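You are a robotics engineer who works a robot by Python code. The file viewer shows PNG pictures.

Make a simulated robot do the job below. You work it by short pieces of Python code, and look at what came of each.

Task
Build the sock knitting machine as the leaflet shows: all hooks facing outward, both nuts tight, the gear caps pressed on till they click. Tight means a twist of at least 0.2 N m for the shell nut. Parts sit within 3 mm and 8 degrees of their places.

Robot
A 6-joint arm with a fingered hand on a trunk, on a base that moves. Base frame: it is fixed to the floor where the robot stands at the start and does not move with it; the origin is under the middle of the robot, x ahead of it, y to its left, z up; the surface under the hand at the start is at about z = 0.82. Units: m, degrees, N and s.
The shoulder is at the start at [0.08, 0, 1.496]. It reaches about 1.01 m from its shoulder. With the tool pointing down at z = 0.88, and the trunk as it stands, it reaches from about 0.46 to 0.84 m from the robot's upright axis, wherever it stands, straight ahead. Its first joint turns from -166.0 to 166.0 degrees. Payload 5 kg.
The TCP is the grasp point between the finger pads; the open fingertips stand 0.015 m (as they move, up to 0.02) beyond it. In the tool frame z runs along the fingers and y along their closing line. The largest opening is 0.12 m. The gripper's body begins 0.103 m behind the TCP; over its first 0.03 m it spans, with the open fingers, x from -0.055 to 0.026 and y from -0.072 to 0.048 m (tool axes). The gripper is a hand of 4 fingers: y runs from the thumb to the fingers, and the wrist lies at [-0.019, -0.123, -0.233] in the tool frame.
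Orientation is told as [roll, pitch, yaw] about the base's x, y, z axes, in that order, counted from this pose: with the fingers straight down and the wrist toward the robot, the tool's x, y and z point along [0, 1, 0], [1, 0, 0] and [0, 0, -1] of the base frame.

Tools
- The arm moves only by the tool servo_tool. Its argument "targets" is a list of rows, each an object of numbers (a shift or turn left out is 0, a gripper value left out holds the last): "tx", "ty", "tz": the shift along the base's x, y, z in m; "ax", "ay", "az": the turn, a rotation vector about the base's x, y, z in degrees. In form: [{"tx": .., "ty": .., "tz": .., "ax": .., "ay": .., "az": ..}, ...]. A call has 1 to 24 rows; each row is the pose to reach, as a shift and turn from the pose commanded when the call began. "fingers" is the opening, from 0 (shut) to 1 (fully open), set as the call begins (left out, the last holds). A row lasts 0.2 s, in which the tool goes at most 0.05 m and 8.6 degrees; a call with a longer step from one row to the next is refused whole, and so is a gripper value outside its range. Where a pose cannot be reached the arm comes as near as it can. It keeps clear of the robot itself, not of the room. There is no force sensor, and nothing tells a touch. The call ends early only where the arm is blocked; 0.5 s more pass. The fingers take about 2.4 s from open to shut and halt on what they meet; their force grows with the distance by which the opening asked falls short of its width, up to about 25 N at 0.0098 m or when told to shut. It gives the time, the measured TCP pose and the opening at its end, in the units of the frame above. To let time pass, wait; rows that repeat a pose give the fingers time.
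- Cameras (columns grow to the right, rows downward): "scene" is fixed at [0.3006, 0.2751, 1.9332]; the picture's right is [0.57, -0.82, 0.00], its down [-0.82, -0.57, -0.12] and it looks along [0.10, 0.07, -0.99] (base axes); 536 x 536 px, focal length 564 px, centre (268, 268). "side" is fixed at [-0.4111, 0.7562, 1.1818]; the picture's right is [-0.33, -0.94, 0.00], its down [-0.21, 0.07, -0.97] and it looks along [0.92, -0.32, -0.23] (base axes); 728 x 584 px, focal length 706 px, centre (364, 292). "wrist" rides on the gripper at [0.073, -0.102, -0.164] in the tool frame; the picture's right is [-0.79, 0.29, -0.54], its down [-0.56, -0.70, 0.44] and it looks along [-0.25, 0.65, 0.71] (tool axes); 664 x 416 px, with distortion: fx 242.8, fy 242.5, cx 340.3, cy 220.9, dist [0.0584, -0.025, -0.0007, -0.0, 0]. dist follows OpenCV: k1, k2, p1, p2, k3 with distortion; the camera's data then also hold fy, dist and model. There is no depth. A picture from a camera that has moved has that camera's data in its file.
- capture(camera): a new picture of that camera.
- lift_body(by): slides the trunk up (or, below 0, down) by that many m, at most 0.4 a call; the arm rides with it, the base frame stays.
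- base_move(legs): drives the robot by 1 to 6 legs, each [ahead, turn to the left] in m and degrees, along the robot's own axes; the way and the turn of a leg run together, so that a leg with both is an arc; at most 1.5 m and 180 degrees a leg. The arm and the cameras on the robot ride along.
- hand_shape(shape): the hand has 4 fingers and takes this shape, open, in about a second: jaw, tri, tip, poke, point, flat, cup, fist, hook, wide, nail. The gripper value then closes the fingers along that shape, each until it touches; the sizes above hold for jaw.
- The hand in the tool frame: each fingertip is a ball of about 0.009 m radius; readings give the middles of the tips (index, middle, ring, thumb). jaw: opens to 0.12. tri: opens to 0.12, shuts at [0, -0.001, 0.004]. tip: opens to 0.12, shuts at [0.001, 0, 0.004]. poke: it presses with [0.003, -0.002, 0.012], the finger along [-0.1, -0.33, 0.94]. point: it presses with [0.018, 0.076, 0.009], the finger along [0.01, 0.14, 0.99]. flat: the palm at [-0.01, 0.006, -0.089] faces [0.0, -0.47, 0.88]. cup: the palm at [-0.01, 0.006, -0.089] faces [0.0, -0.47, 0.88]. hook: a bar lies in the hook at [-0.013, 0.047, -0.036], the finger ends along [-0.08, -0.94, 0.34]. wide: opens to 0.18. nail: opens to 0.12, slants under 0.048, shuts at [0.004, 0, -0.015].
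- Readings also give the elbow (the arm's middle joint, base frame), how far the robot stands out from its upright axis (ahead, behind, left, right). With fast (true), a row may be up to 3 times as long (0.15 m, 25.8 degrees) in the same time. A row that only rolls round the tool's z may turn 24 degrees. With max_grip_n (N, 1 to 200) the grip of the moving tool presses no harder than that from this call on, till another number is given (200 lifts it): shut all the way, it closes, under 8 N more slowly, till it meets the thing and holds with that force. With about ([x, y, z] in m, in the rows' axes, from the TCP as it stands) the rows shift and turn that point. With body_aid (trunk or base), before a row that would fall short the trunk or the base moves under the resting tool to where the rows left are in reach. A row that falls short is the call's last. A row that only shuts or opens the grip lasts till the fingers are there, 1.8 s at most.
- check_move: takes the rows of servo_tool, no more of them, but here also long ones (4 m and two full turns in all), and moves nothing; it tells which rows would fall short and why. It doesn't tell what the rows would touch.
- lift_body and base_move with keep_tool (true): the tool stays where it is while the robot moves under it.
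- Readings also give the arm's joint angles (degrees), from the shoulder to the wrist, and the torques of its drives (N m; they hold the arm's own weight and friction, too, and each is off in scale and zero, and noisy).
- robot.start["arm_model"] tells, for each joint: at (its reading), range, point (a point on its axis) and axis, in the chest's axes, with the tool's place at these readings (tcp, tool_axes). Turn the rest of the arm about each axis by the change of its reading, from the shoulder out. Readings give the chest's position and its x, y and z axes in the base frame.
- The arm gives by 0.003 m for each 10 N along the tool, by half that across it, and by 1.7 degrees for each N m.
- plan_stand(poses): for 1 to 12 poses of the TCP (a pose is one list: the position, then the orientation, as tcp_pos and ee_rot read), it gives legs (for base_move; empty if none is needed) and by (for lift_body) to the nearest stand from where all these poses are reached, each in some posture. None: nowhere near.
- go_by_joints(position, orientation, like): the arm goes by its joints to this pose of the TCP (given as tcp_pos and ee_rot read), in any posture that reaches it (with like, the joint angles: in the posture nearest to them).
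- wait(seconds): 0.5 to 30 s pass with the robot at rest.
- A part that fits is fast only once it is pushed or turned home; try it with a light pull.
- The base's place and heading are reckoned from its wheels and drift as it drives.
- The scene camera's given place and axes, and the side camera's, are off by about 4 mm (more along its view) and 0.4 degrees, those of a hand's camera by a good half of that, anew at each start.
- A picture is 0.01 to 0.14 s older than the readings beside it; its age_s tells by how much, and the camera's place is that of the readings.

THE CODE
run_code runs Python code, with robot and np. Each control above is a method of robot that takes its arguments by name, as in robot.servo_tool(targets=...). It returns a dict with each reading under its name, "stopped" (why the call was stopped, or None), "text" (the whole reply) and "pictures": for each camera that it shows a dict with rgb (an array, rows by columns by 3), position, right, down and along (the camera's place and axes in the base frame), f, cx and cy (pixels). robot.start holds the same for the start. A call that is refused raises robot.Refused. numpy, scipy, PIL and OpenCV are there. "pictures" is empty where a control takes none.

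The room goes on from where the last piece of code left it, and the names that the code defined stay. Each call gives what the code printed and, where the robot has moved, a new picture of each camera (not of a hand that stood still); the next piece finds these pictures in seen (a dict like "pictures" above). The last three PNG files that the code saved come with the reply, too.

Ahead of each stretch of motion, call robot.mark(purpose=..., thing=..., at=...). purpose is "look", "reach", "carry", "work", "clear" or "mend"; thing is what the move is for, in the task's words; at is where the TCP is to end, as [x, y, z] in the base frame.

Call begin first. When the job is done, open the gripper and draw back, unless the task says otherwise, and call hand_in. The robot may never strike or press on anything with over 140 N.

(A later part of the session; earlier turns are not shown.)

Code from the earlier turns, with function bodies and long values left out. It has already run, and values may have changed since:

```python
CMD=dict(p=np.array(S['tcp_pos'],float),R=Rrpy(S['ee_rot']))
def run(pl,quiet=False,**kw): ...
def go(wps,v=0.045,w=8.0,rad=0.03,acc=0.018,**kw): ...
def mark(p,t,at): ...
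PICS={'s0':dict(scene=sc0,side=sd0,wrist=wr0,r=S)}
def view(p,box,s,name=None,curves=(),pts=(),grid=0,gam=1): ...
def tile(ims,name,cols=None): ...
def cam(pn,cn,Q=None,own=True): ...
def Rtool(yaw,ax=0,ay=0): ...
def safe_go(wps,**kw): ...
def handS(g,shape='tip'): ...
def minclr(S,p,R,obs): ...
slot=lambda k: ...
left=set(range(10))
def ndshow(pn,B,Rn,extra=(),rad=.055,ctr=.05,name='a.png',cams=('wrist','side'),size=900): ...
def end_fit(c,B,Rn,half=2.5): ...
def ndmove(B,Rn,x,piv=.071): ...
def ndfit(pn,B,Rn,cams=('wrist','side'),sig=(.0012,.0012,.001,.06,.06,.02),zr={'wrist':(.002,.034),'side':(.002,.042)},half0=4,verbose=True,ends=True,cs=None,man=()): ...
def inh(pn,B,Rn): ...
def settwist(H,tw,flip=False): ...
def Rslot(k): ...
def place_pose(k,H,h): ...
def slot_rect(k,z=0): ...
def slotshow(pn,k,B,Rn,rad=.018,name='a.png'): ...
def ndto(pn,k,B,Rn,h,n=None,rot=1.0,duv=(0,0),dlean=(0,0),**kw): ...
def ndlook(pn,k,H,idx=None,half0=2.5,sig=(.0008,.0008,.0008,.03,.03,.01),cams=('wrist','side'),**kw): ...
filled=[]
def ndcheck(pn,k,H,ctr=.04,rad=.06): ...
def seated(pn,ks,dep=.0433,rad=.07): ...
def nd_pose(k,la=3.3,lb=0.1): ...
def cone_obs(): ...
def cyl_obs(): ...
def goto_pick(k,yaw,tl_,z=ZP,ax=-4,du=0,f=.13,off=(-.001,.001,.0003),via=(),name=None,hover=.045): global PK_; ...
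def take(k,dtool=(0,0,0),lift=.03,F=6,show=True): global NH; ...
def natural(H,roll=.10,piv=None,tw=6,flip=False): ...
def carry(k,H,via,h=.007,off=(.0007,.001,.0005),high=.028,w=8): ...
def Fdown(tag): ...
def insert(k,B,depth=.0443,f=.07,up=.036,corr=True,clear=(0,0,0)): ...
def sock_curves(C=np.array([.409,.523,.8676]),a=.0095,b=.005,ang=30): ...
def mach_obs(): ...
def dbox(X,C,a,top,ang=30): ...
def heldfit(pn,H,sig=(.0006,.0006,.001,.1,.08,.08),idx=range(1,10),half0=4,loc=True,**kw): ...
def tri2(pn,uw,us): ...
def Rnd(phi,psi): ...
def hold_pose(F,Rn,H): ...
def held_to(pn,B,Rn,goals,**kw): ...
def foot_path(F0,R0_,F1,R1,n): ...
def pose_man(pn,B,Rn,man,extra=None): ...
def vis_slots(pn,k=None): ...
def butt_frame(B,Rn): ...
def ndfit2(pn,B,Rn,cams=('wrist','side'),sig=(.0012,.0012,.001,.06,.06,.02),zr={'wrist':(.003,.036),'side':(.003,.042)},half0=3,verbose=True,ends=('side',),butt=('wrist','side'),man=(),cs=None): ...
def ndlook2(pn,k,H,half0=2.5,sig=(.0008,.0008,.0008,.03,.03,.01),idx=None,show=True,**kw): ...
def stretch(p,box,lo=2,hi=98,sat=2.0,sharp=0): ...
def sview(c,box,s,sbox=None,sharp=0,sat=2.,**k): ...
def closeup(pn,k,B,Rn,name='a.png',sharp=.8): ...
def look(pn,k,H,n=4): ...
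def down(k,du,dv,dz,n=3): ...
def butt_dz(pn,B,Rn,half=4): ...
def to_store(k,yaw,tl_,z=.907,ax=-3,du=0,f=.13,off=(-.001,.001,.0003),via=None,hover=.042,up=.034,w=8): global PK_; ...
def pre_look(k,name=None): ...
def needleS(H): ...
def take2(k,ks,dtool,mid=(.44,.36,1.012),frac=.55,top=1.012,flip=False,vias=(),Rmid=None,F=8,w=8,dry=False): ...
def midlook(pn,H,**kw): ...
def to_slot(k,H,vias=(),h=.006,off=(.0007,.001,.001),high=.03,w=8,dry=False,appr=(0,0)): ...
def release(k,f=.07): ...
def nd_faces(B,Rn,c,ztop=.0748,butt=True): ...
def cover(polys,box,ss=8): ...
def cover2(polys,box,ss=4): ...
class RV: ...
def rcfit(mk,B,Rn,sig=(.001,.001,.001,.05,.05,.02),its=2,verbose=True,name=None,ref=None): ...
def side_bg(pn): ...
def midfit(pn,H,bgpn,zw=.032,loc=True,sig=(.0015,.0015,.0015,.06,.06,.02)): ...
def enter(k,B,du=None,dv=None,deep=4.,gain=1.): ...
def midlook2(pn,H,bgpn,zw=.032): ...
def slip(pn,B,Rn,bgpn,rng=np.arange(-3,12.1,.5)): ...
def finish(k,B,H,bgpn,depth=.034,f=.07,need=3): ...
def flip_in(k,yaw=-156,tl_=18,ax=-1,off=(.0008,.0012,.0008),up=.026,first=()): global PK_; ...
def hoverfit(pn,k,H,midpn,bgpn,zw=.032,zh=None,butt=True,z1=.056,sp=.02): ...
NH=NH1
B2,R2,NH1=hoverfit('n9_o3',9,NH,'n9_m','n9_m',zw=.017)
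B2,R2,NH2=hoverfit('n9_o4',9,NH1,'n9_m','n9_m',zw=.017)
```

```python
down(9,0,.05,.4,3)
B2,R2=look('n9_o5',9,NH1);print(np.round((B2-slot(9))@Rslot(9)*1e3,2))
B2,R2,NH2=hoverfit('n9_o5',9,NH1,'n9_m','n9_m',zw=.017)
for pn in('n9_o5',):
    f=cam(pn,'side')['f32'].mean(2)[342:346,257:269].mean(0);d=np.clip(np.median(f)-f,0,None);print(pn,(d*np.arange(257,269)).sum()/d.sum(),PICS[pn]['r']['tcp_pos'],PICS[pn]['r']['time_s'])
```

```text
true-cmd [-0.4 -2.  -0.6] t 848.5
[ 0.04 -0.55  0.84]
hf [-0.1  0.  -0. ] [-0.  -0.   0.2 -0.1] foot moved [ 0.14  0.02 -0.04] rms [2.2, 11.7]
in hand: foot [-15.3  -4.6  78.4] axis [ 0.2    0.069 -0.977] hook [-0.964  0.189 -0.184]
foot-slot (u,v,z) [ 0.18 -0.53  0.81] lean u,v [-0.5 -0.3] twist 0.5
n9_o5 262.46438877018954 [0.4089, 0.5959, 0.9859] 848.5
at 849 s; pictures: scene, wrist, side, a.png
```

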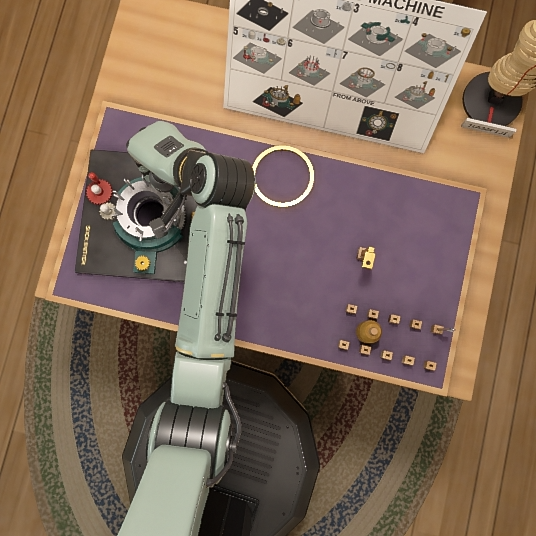

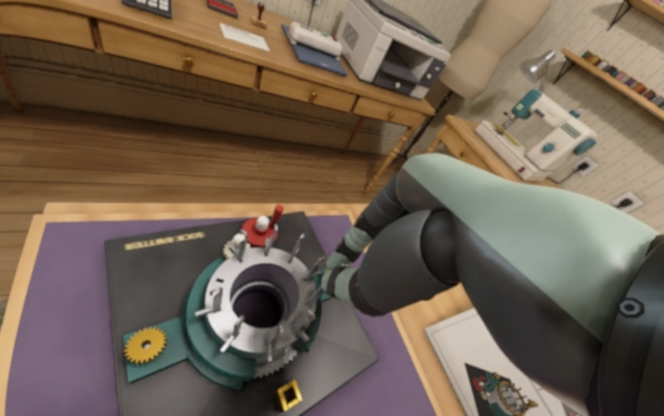

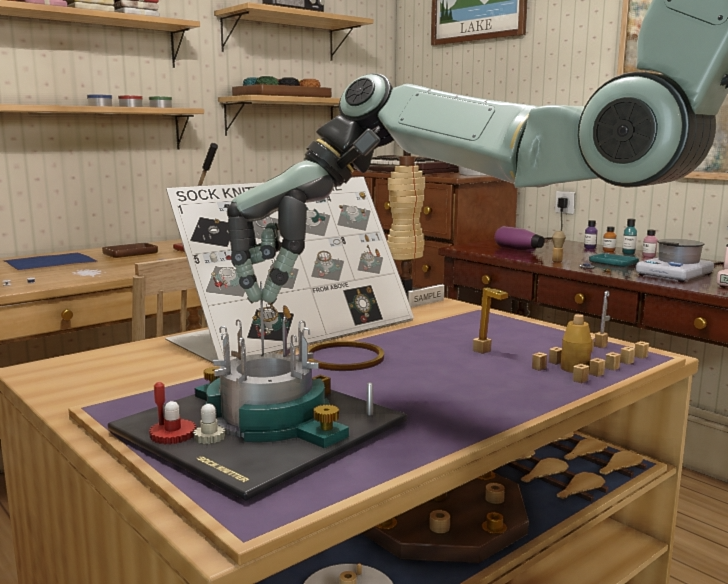

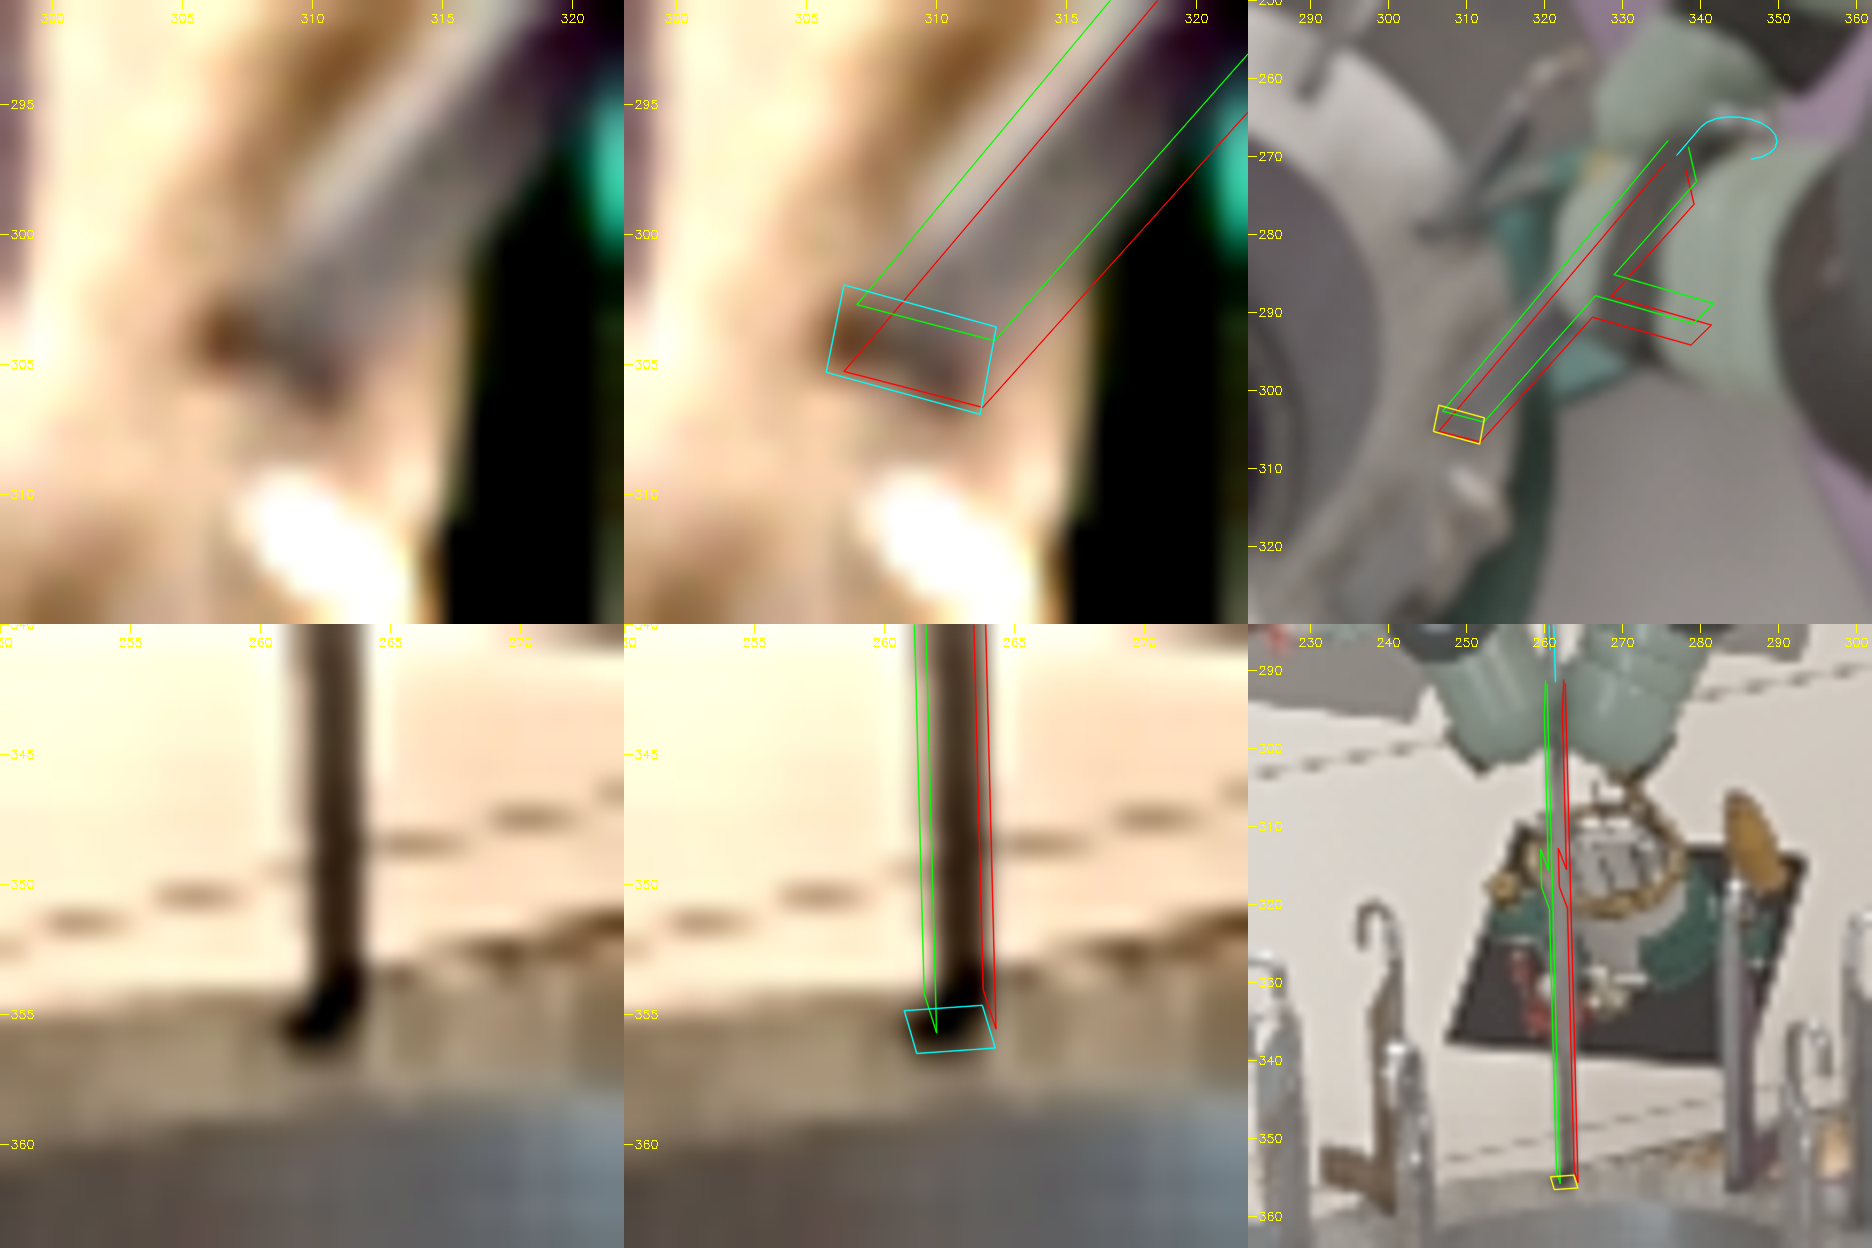

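```python
print(Fdown(''))
down(9,-.1,.55,-.2,2)
B2,R2=look('n9_o6',9,NH1);print(np.round((B2-slot(9))@Rslot(9)*1e3,2))
B2,R2,NH2=hoverfit('n9_o6',9,NH1,'n9_m','n9_m',zw=.017)
for pn in('n9_o6',):
    f=cam(pn,'side')['f32'].mean(2)[342:346,257:269].mean(0);d=np.clip(np.median(f)-f,0,None);print(pn,(d*np.arange(257,269)).sum()/d.sum(),PICS[pn]['r']['tcp_pos'],PICS[pn]['r']['time_s'])
```

```text
t 848.5 yaw 74 F [0.1 0.3 0. ] Tz -0.09 w 0.0007 [[3.6, 8.3, 5.1], [-0.4, -9.4, 3.0]] err [-0.5 -1.   0.6]
0.005617639394017129
true-cmd [-0.4 -2.5 -0.8] t 849.0
[ 0.05 -0.53  0.85]
hf [-0. -0. -0.] [ 0.   0.   0.2 -0.1] foot moved [ 0.06  0.02 -0.02] rms [2.2, 11.7]
in hand: foot [-15.2  -4.6  78.4] axis [ 0.199  0.069 -0.978] hook [-0.965  0.189 -0.183]
foot-slot (u,v,z) [ 0.11 -0.52  0.83] lean u,v [-0.4 -0.3] twist 0.5
n9_o6 262.4223989616779 [0.4089, 0.5959, 0.9859] 849.0
at 849 s; pictures: scene, wrist, side, a.png
```

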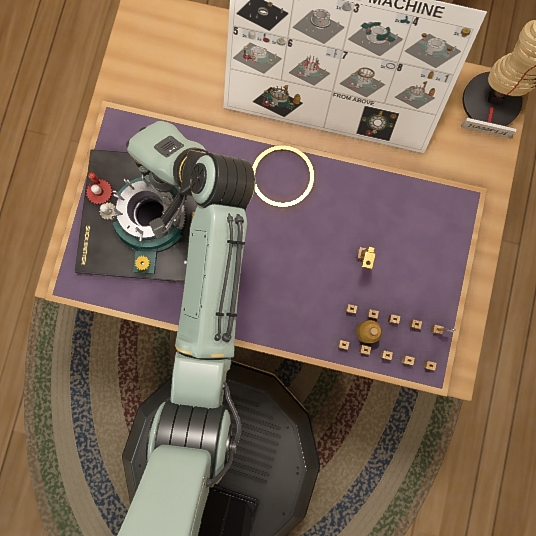

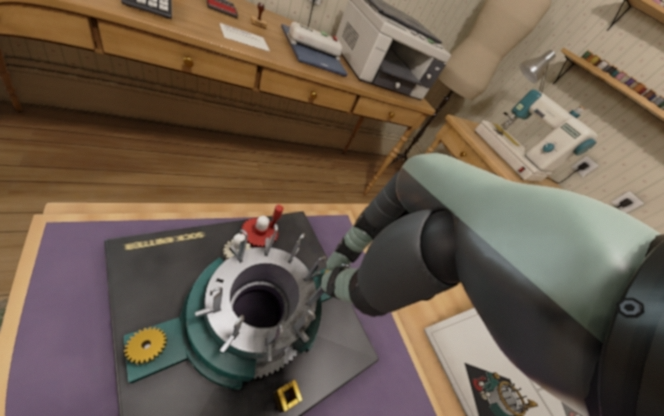

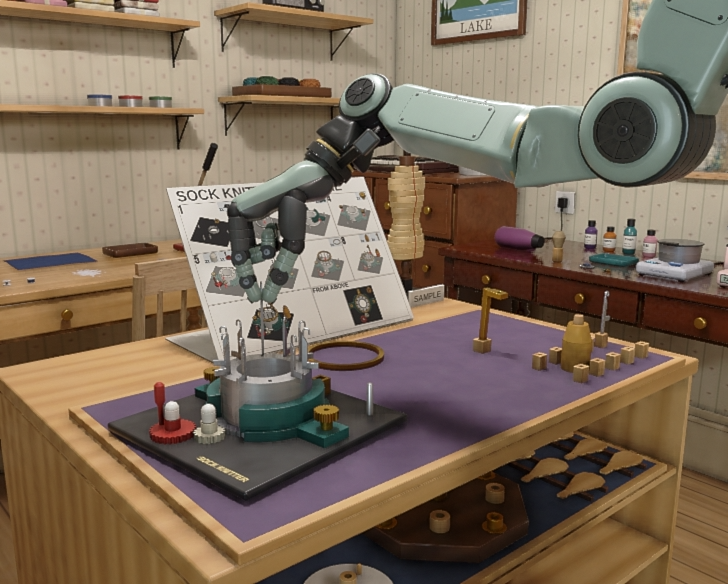

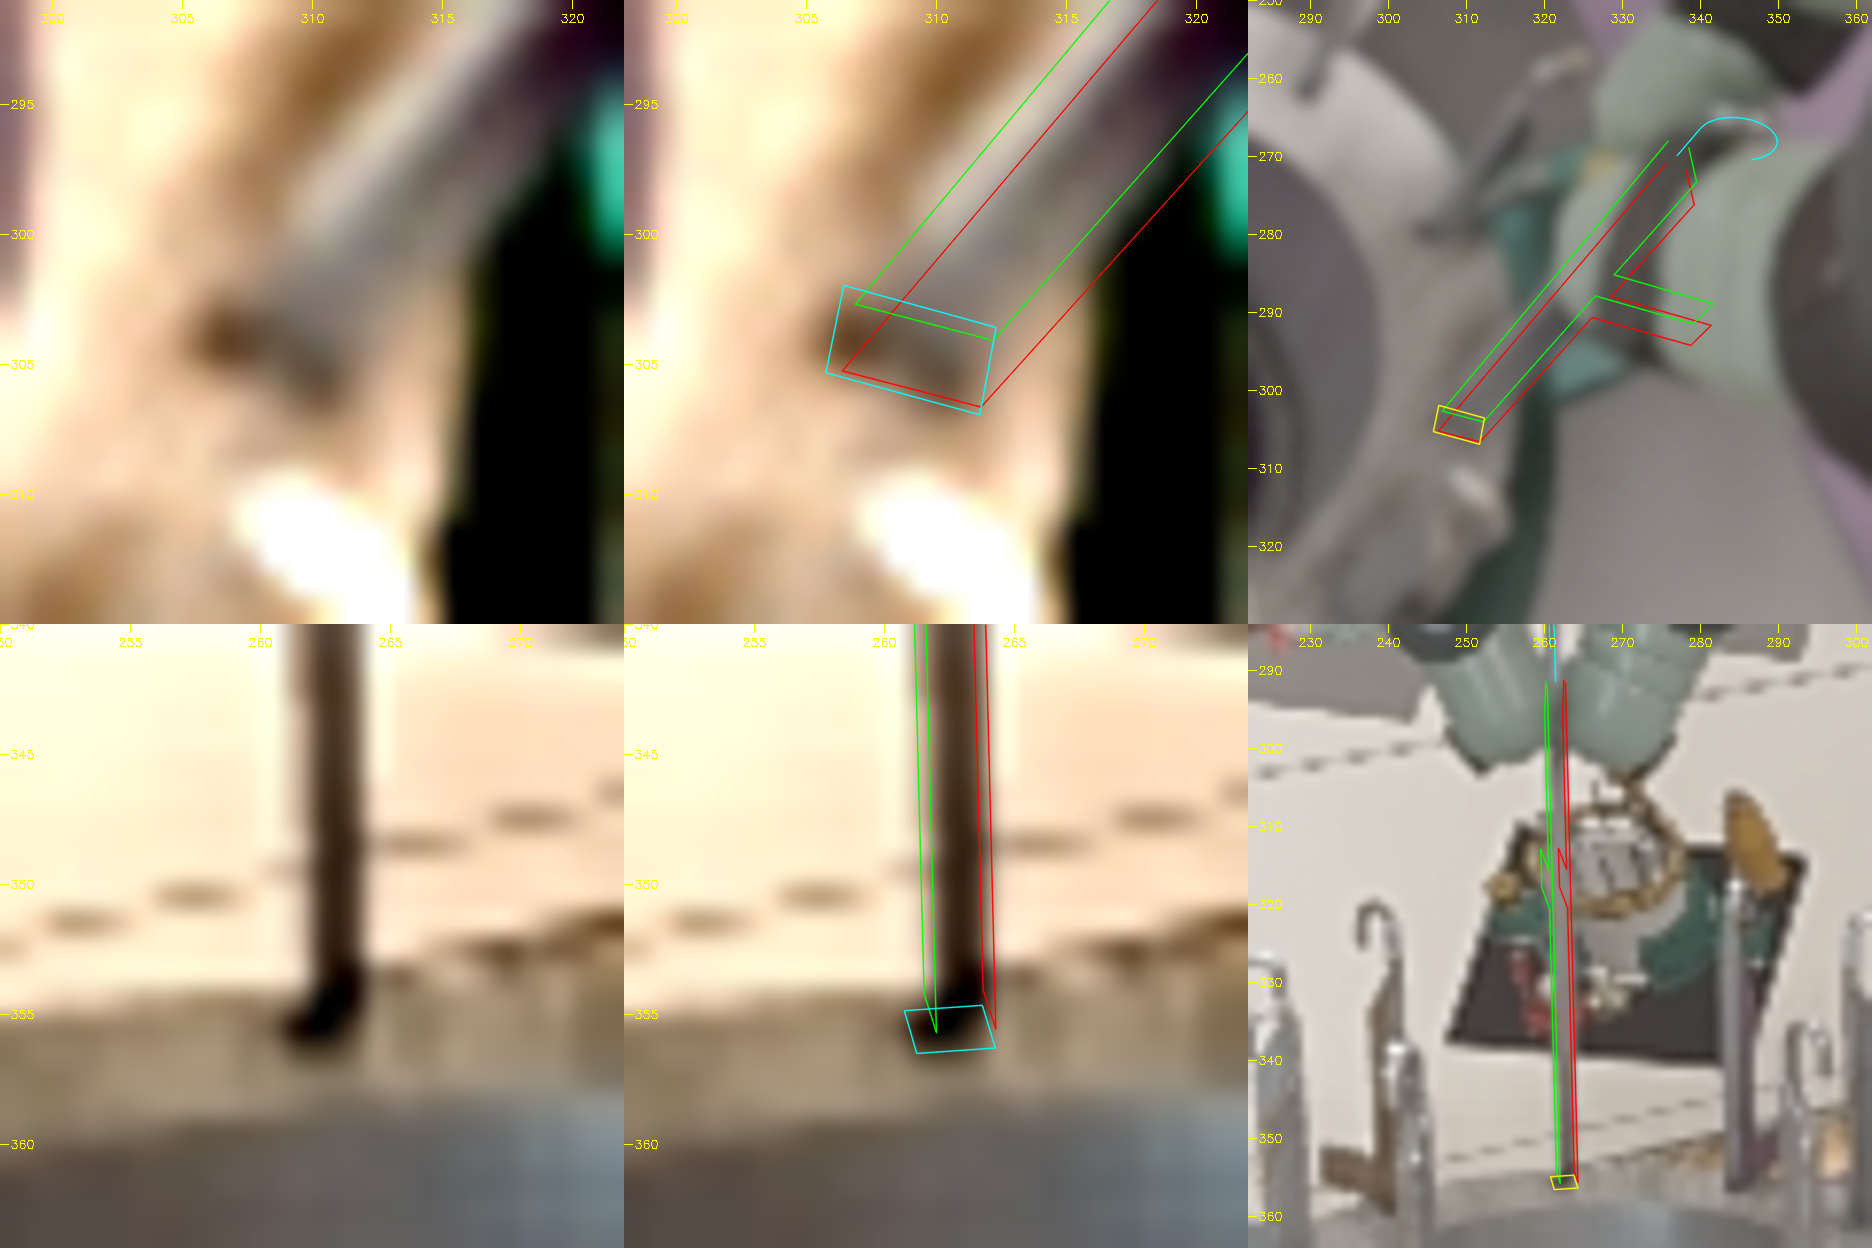

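```python
NH=NH1;p0=CMD['p'].copy()
run([(p0+Rslot(9)@[-.1,-.15,-z]*1e-3,CMD['R']) for z in(1.0,2.0,3.0)],quiet=True)
print('F',Fdown(''))
B3,R3=look('n9_i',9,NH,3);closeup('n9_i',9,B3,R3);print(slip('n9_i',B3,R3,'n9_m'))
for pn in('n9_i',):
    f=cam(pn,'side')['f32'].mean(2)[342:346,257:269].mean(0);d=np.clip(np.median(f)-f,0,None);print(pn,(d*np.arange(257,269)).sum()/d.sum(),PICS[pn]['r']['tcp_pos'],PICS[pn]['r']['joint angles'])
```

```text
t 849.9 yaw 74 F [-0.3  0.7  0.2] Tz 0.09 w 0.0007 [[3.6, 8.3, 5.1], [-0.4, -9.4, 3.0]] err [-1.1 -1.8  1. ]
F 0.1967482447046372
true-cmd [-0.  -2.4 -0.5] t 849.9
foot-slot (u,v,z) [ 0.17 -0.47 -1.89] lean u,v [-0.3 -0.3] twist 0.3
(5.0, 17.1, 17.2)
n9_i 262.2884283156551 [0.409, 0.5954, 0.9826] [-10.9, 16.4, 0.0, 83.5, 36.4, -77.2, -43.1]
at 850 s; pictures: scene, wrist, side, a.png
```

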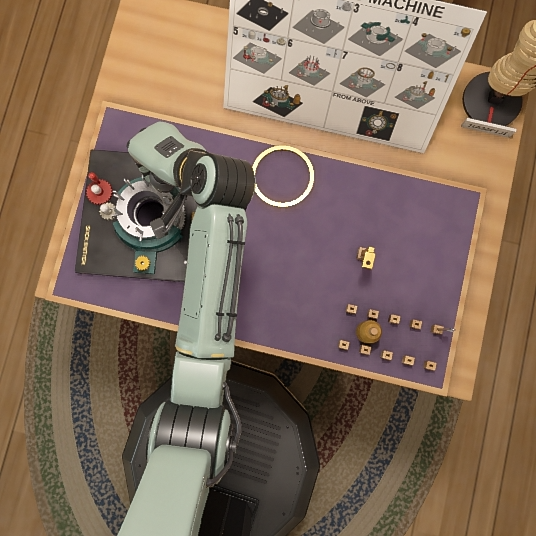

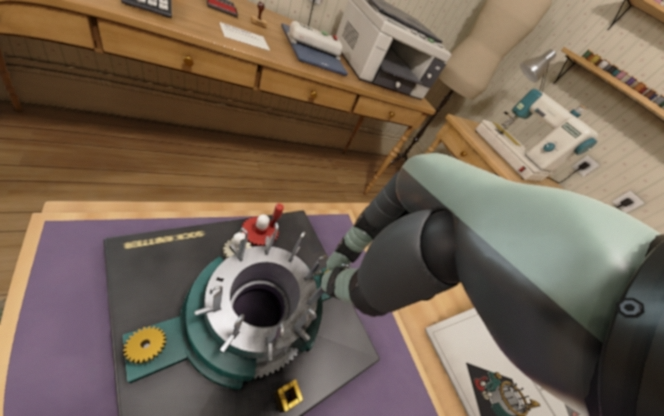

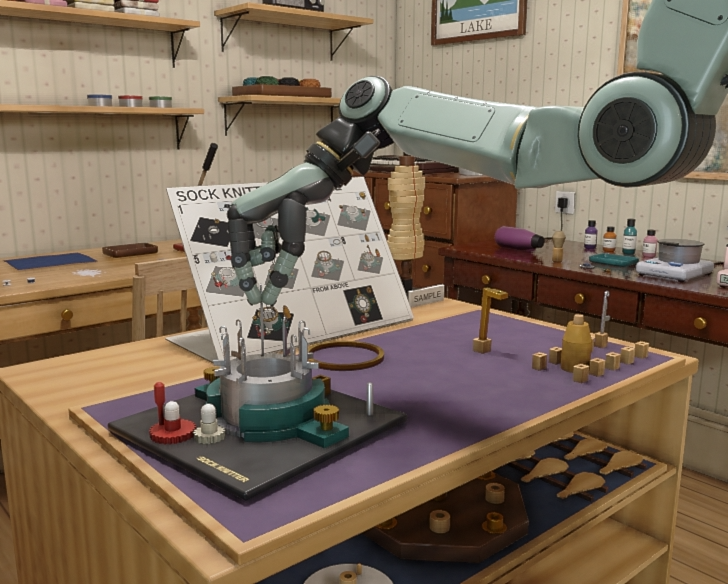

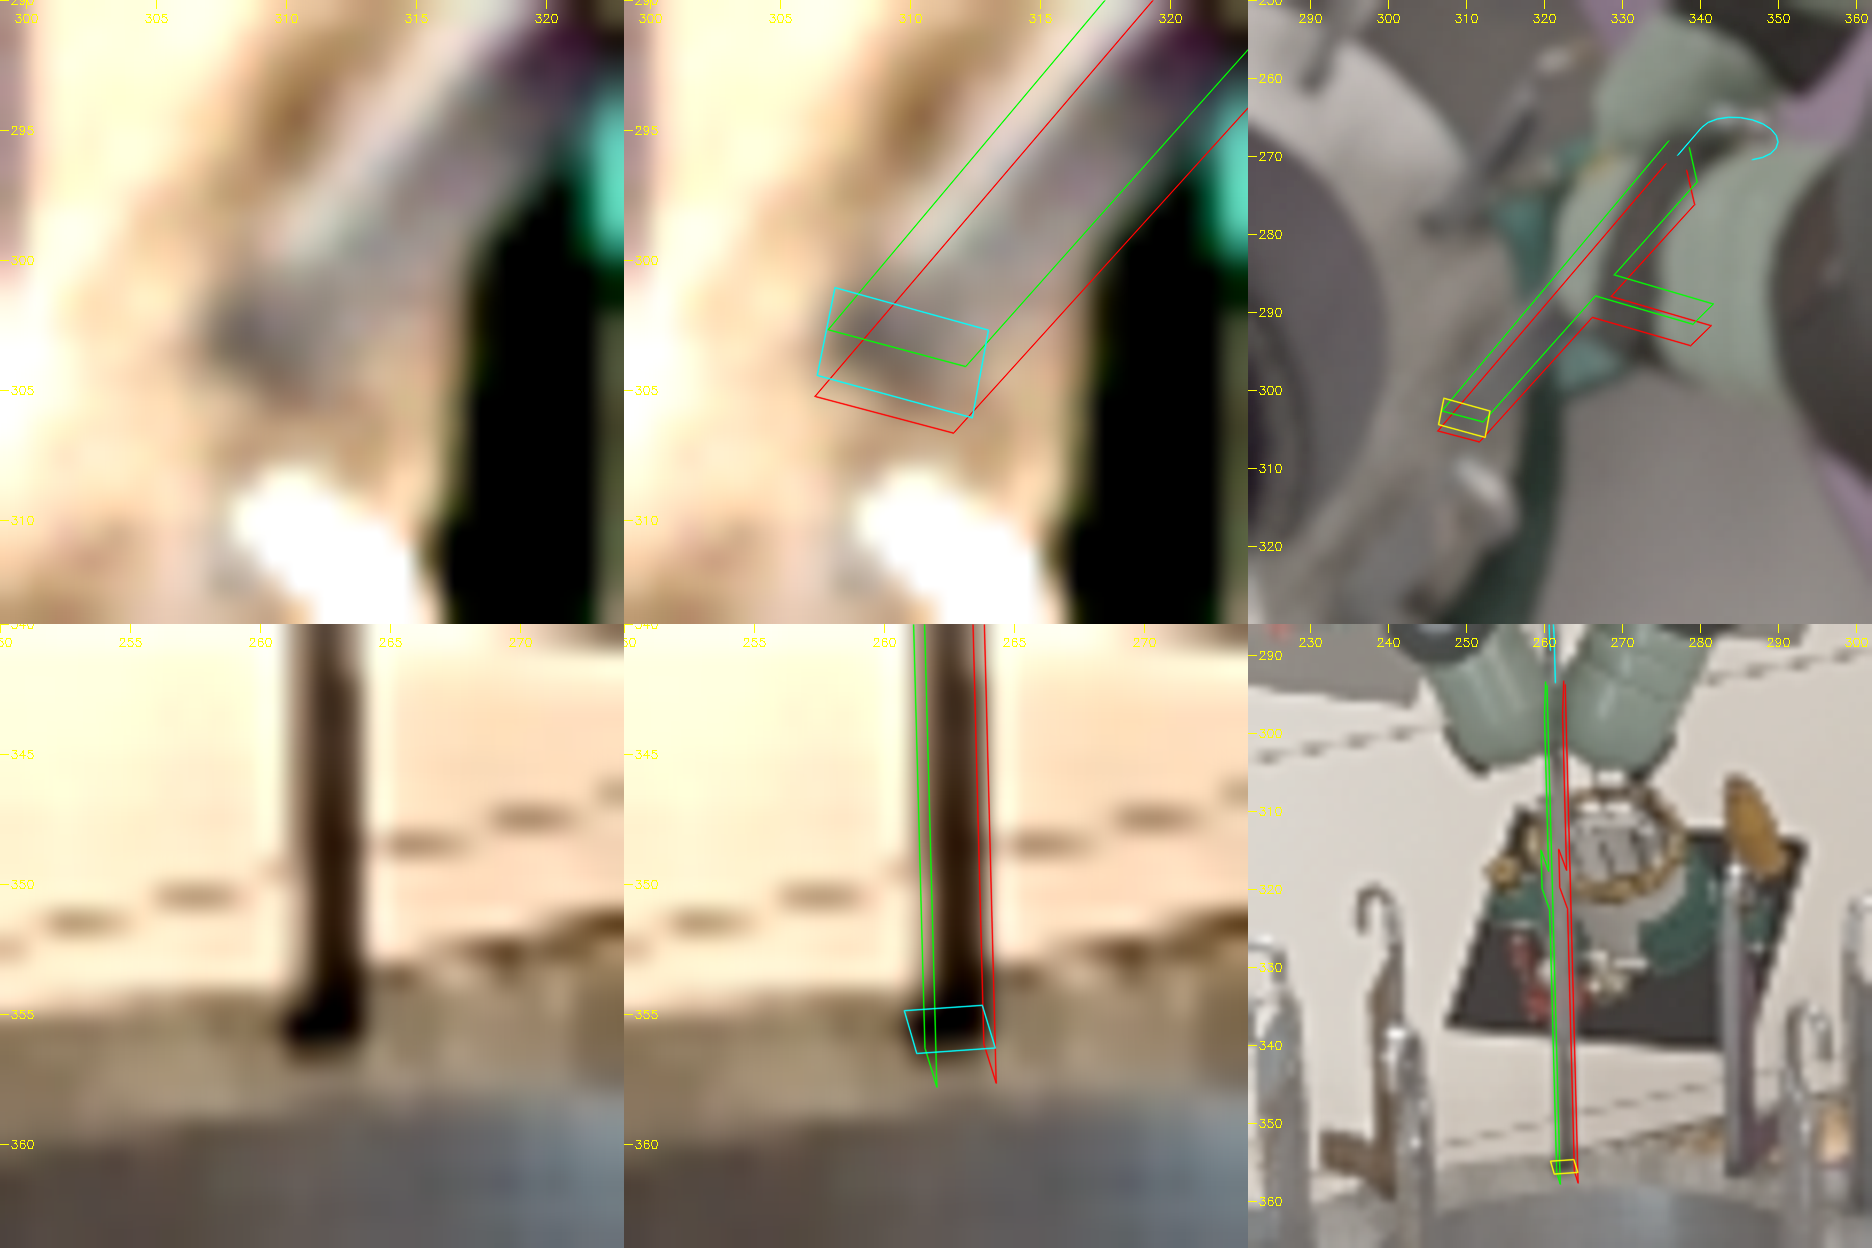

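```python
obc=cyl_obs();obc.pop('cyl')
p=CMD['p']+Rslot(9)@[-.0001,.0001,-.014];print(minclr(handS(19+.07*120+2),p,CMD['R'],obc))
mark('carry','needle',p);p0=CMD['p'].copy();run([(p0+(p-p0)*.25,CMD['R']),],quiet=True);F1=Fdown('')
if F1<1.8:
    go([(p,None,.007)],quiet=True);print(Fdown(''))
B4,R4=look('s9_d',9,NH,3);print(np.round((B4-slot(9))@Rslot(9)*1e3,1));ndshow('s9_d',B4,R4,name='b.png',size=700)
tile([view(cam(pn,'wrist'),(315,250,365,300),14,gam=.7,grid=10) for pn in('n9_o6','s9_d')],'a.png')
```

```text
('h8', 5)
 t 850.5 yaw 74 F [-0.1  0.8  0.2] Tz 0.05 w 0.0007 [[3.6, 8.3, 5.1], [-0.4, -9.4, 3.0]] err [-0.1 -0.2  1.5]
 t 851.2 yaw 74 F [-0.1  0.9  0.9] Tz 0.05 w 0.0007 [[3.6, 8.3, 5.1], [-0.4, -9.4, 3.0]] err [ 0.4 -1.1 -0.8]
0.8711427578304183
true-cmd [ 0.8 -2.3 -1.5] t 851.2
[  0.9  -0.3 -16.9]
at 851 s; pictures: scene, wrist, side, b.png, a.png
```

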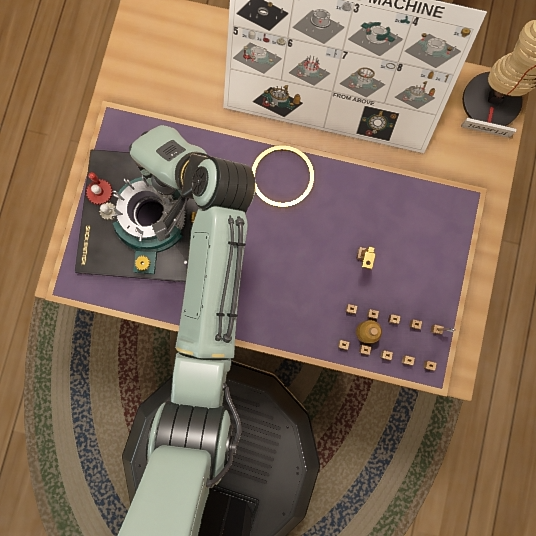

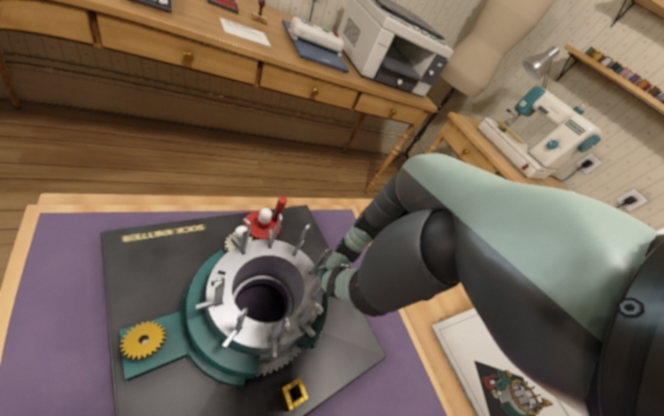

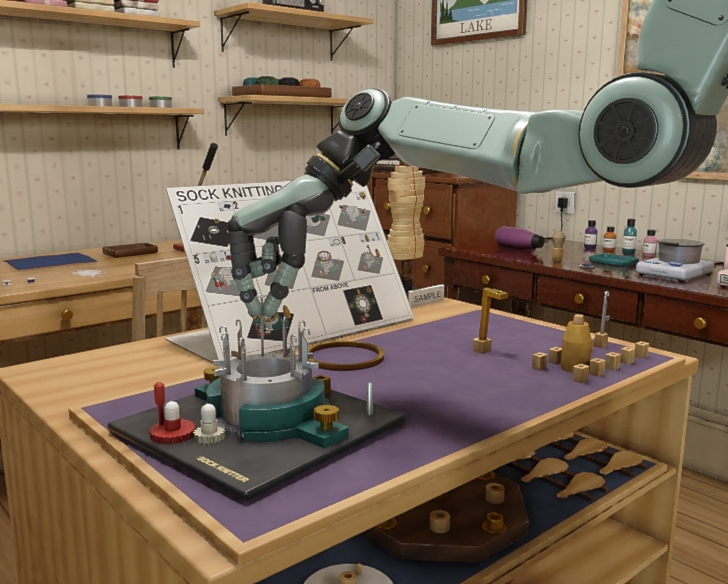

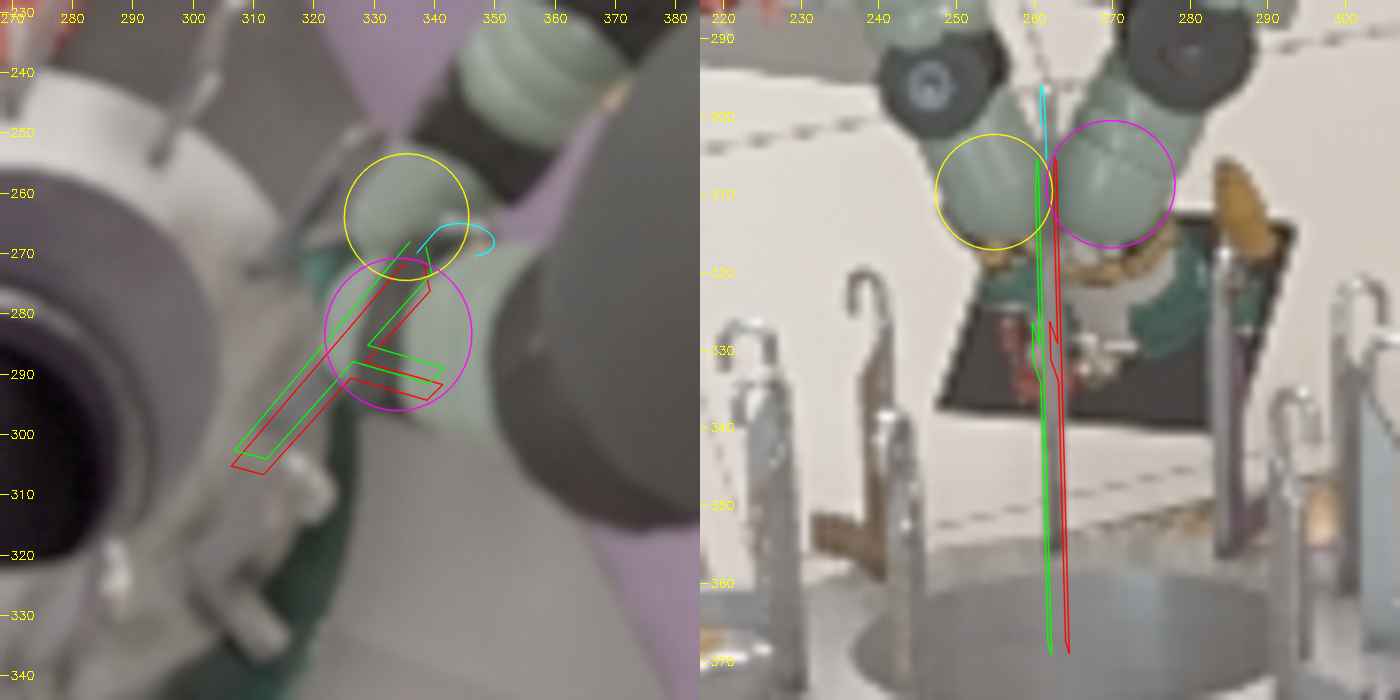

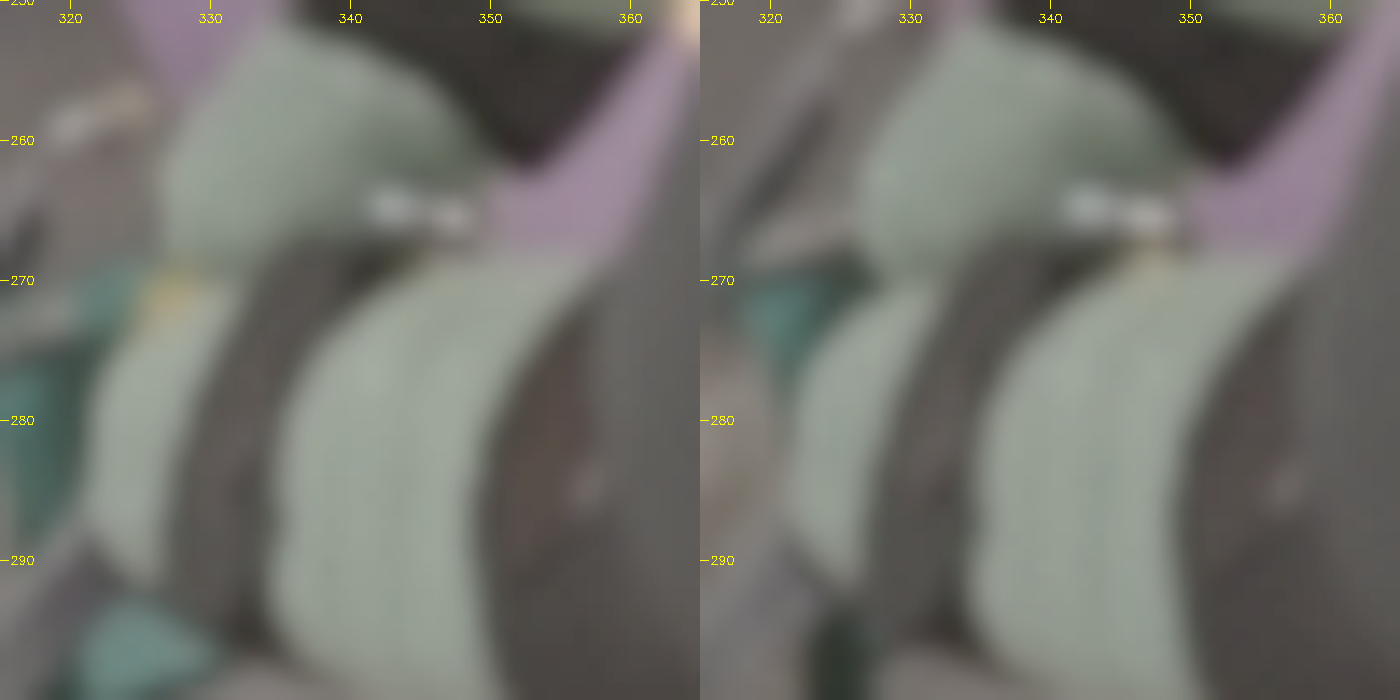

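```python
release(9)
print(filled,left)
wps,tg=flip_in(4,first=[(np.array([.45,.50,1.0]),Rtool(20,-3,12))])
```

```text
[0, 3, 1, 7, 6, 2, 8, 5, 9] {4}
[0.409 0.597 0.984] [11. -5. 74.] 38 ('h8', 15) ('n4', 473)
[0.411 0.592 0.995] [11. -5. 72.] 37 ('h8', 25) ('n4', 473)
[0.415 0.582 0.997] [11. -4. 65.] 39 ('h8', 27) ('n4', 466)
[0.421 0.568 0.997] [11. -4. 58.] 42 ('h8', 30) ('n4', 457)
[0.427 0.554 0.998] [12. -4. 50.] 44 ('h8', 37) ('n4', 450)
[0.433 0.54  0.998] [12. -4. 42.] 46 ('h8', 46) ('n4', 445)
[0.439 0.526 0.999] [12. -4. 34.] 45 ('h8', 57) ('n4', 442)
[0.445 0.512 0.999] [12. -3. 26.] 43 ('h8', 67) ('n4', 435)
[0.449 0.497 0.999] [12. -3. 18.] 42 ('h8', 79) ('n4', 427)
[0.45  0.48  0.999] [12. -3. 11.] 40 ('h7', 90) ('n4', 415)
[0.451 0.463 0.997] [13. -3.  3.] 39 ('h7', 101) ('n4', 397)
[0.451 0.446 0.996] [13. -3. -5.] 38 ('h7', 112) ('n4', 378)
[0.452 0.429 0.995] [ 13.  -3. -13.] 37 ('h7', 124) ('n4', 361)
[0.452 0.412 0.993] [ 14.  -3. -21.] 37 ('h7', 136) ('n4', 345)
[0.453 0.395 0.992] [ 14.  -3. -29.] 38 ('h7', 148) ('n4', 330)
[0.453 0.378 0.991] [ 14.  -3. -36.] 37 ('arm', 140) ('n4', 314)
[0.453 0.361 0.99 ] [ 14.  -3. -44.] 33 ('arm', 131) ('n4', 299)
[0.454 0.344 0.988] [ 15.  -3. -52.] 29 ('arm', 116) ('n4', 285)
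[0.454 0.327 0.987] [ 15.  -2. -60.] 25 ('arm', 102) ('n4', 273)
[0.455 0.31  0.986] [ 15.  -2. -68.] 21 ('arm', 89) ('n4', 255)
[0.458 0.283 0.984] [ 15.  -2. -76.] 18 ('arm', 68) ('n4', 230)
[0.465 0.243 0.981] [ 16.  -2. -83.] 17 ('arm', 45) ('n4', 192)
[0.472 0.203 0.978] [ 16.  -2. -91.] 16 ('arm', 38) ('n4', 157)
[0.479 0.163 0.976] [ 17.  -2. -99.] 15 ('arm', 37) ('n4', 123)
[0.486 0.122 0.973] [  17.   -2. -107.] 15 ('arm', 61) ('n4', 87)
[0.493 0.082 0.97 ] [  18.   -1. -115.] 14 ('core', 87) ('hk4', 53)
[0.5   0.045 0.965] [  18.   -1. -123.] 14 ('blk4', 97) ('hk4', 28)
[0.5   0.036 0.958] [  18.   -1. -130.] 11 ('blk4', 91) ('hk4', 21)
[0.5   0.029 0.949] [  18.   -1. -138.] 10 ('blk4', 82) ('hk4', 13)
[0.5   0.026 0.943] [  18.   -1. -143.] 9 ('blk4', 75) ('hk4', 8)
[0.5   0.024 0.934] [  18.   -1. -147.] 9 ('blk4', 66) ('hk4', 3)
[0.5   0.024 0.925] [  18.   -1. -151.] 10 ('blk4', 57) ('hk4', 3)
[0.5   0.024 0.916] [  18.   -1. -154.] 11 ('blk4', 49) ('n4', 4)
[0.5   0.024 0.912] [  18.   -1. -156.] 12 ('blk4', 44) ('n4', 4)
every row is in reach
fingertips at the last pose, as now bent (base frame): [[0.49, 0.015, 0.907], [0.493, 0.052, 0.963], [0.487, 0.074, 0.965], [0.513, 0.028, 0.907]]
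at 853 s; pictures: scene, wrist, side, a.png
```

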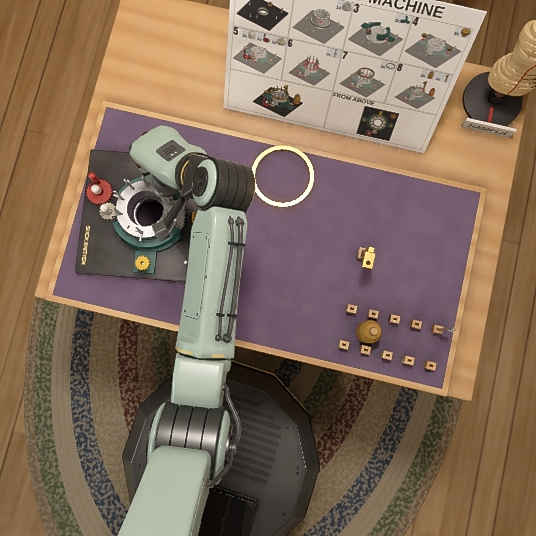

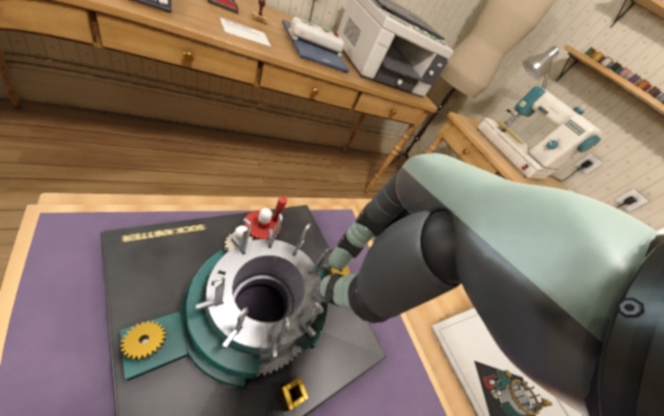

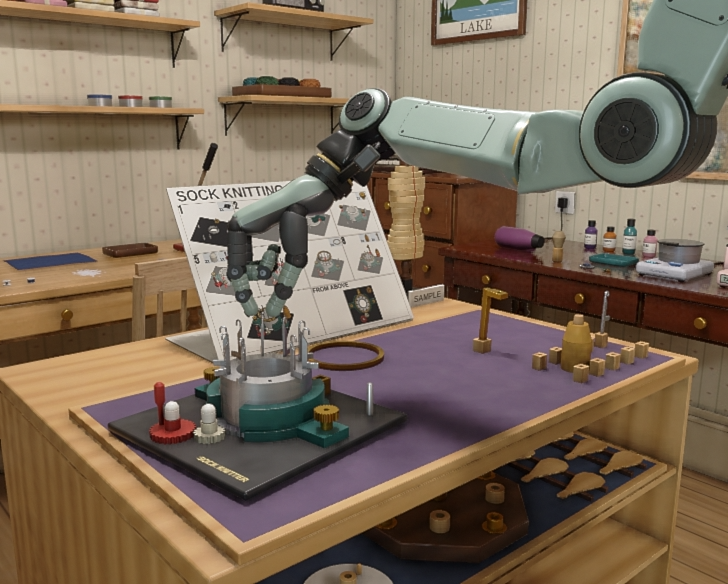

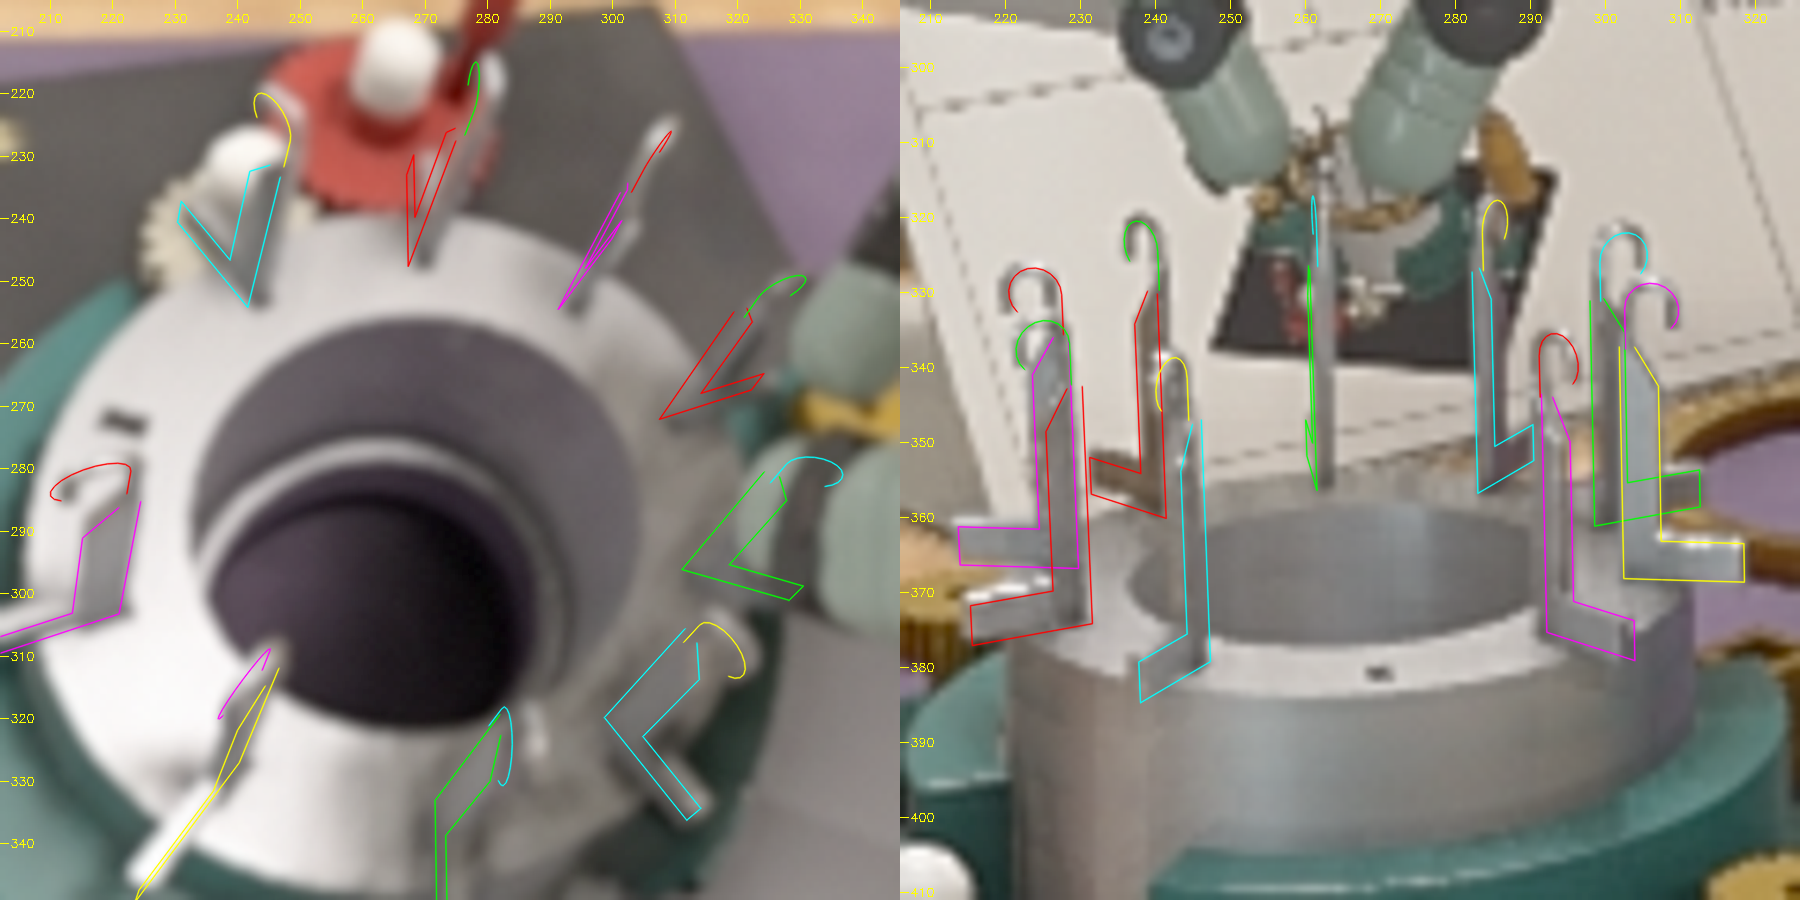

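```python
mark('reach','needle',tg);safe_go(wps,rad=.02,fingers=.17,max_grip_n=20);pre_look(4)
```

```text
t 861.0 tcp [0.5002, 0.0226, 0.9102] [17.9, -0.7, -156.5] err mm [-0.  -1.4 -1.5] deg [ 0.21 -0.22 -0.35] w 0.0208 stop None
   q [22.8, 34.9, 0.0, 40.9, -31.5, -102.7, 157.5] tq [-0.49, 23.41, 1.52, 8.28, -1.1, -0.92, 0.18] chest [-0.0793, 0.1863, 1.558]
tips in needle frame [[1.3, -18.0, 74.1], [-1.1, 21.2, 74.9]]
at 861 s; pictures: scene, wrist, side, a.png
```

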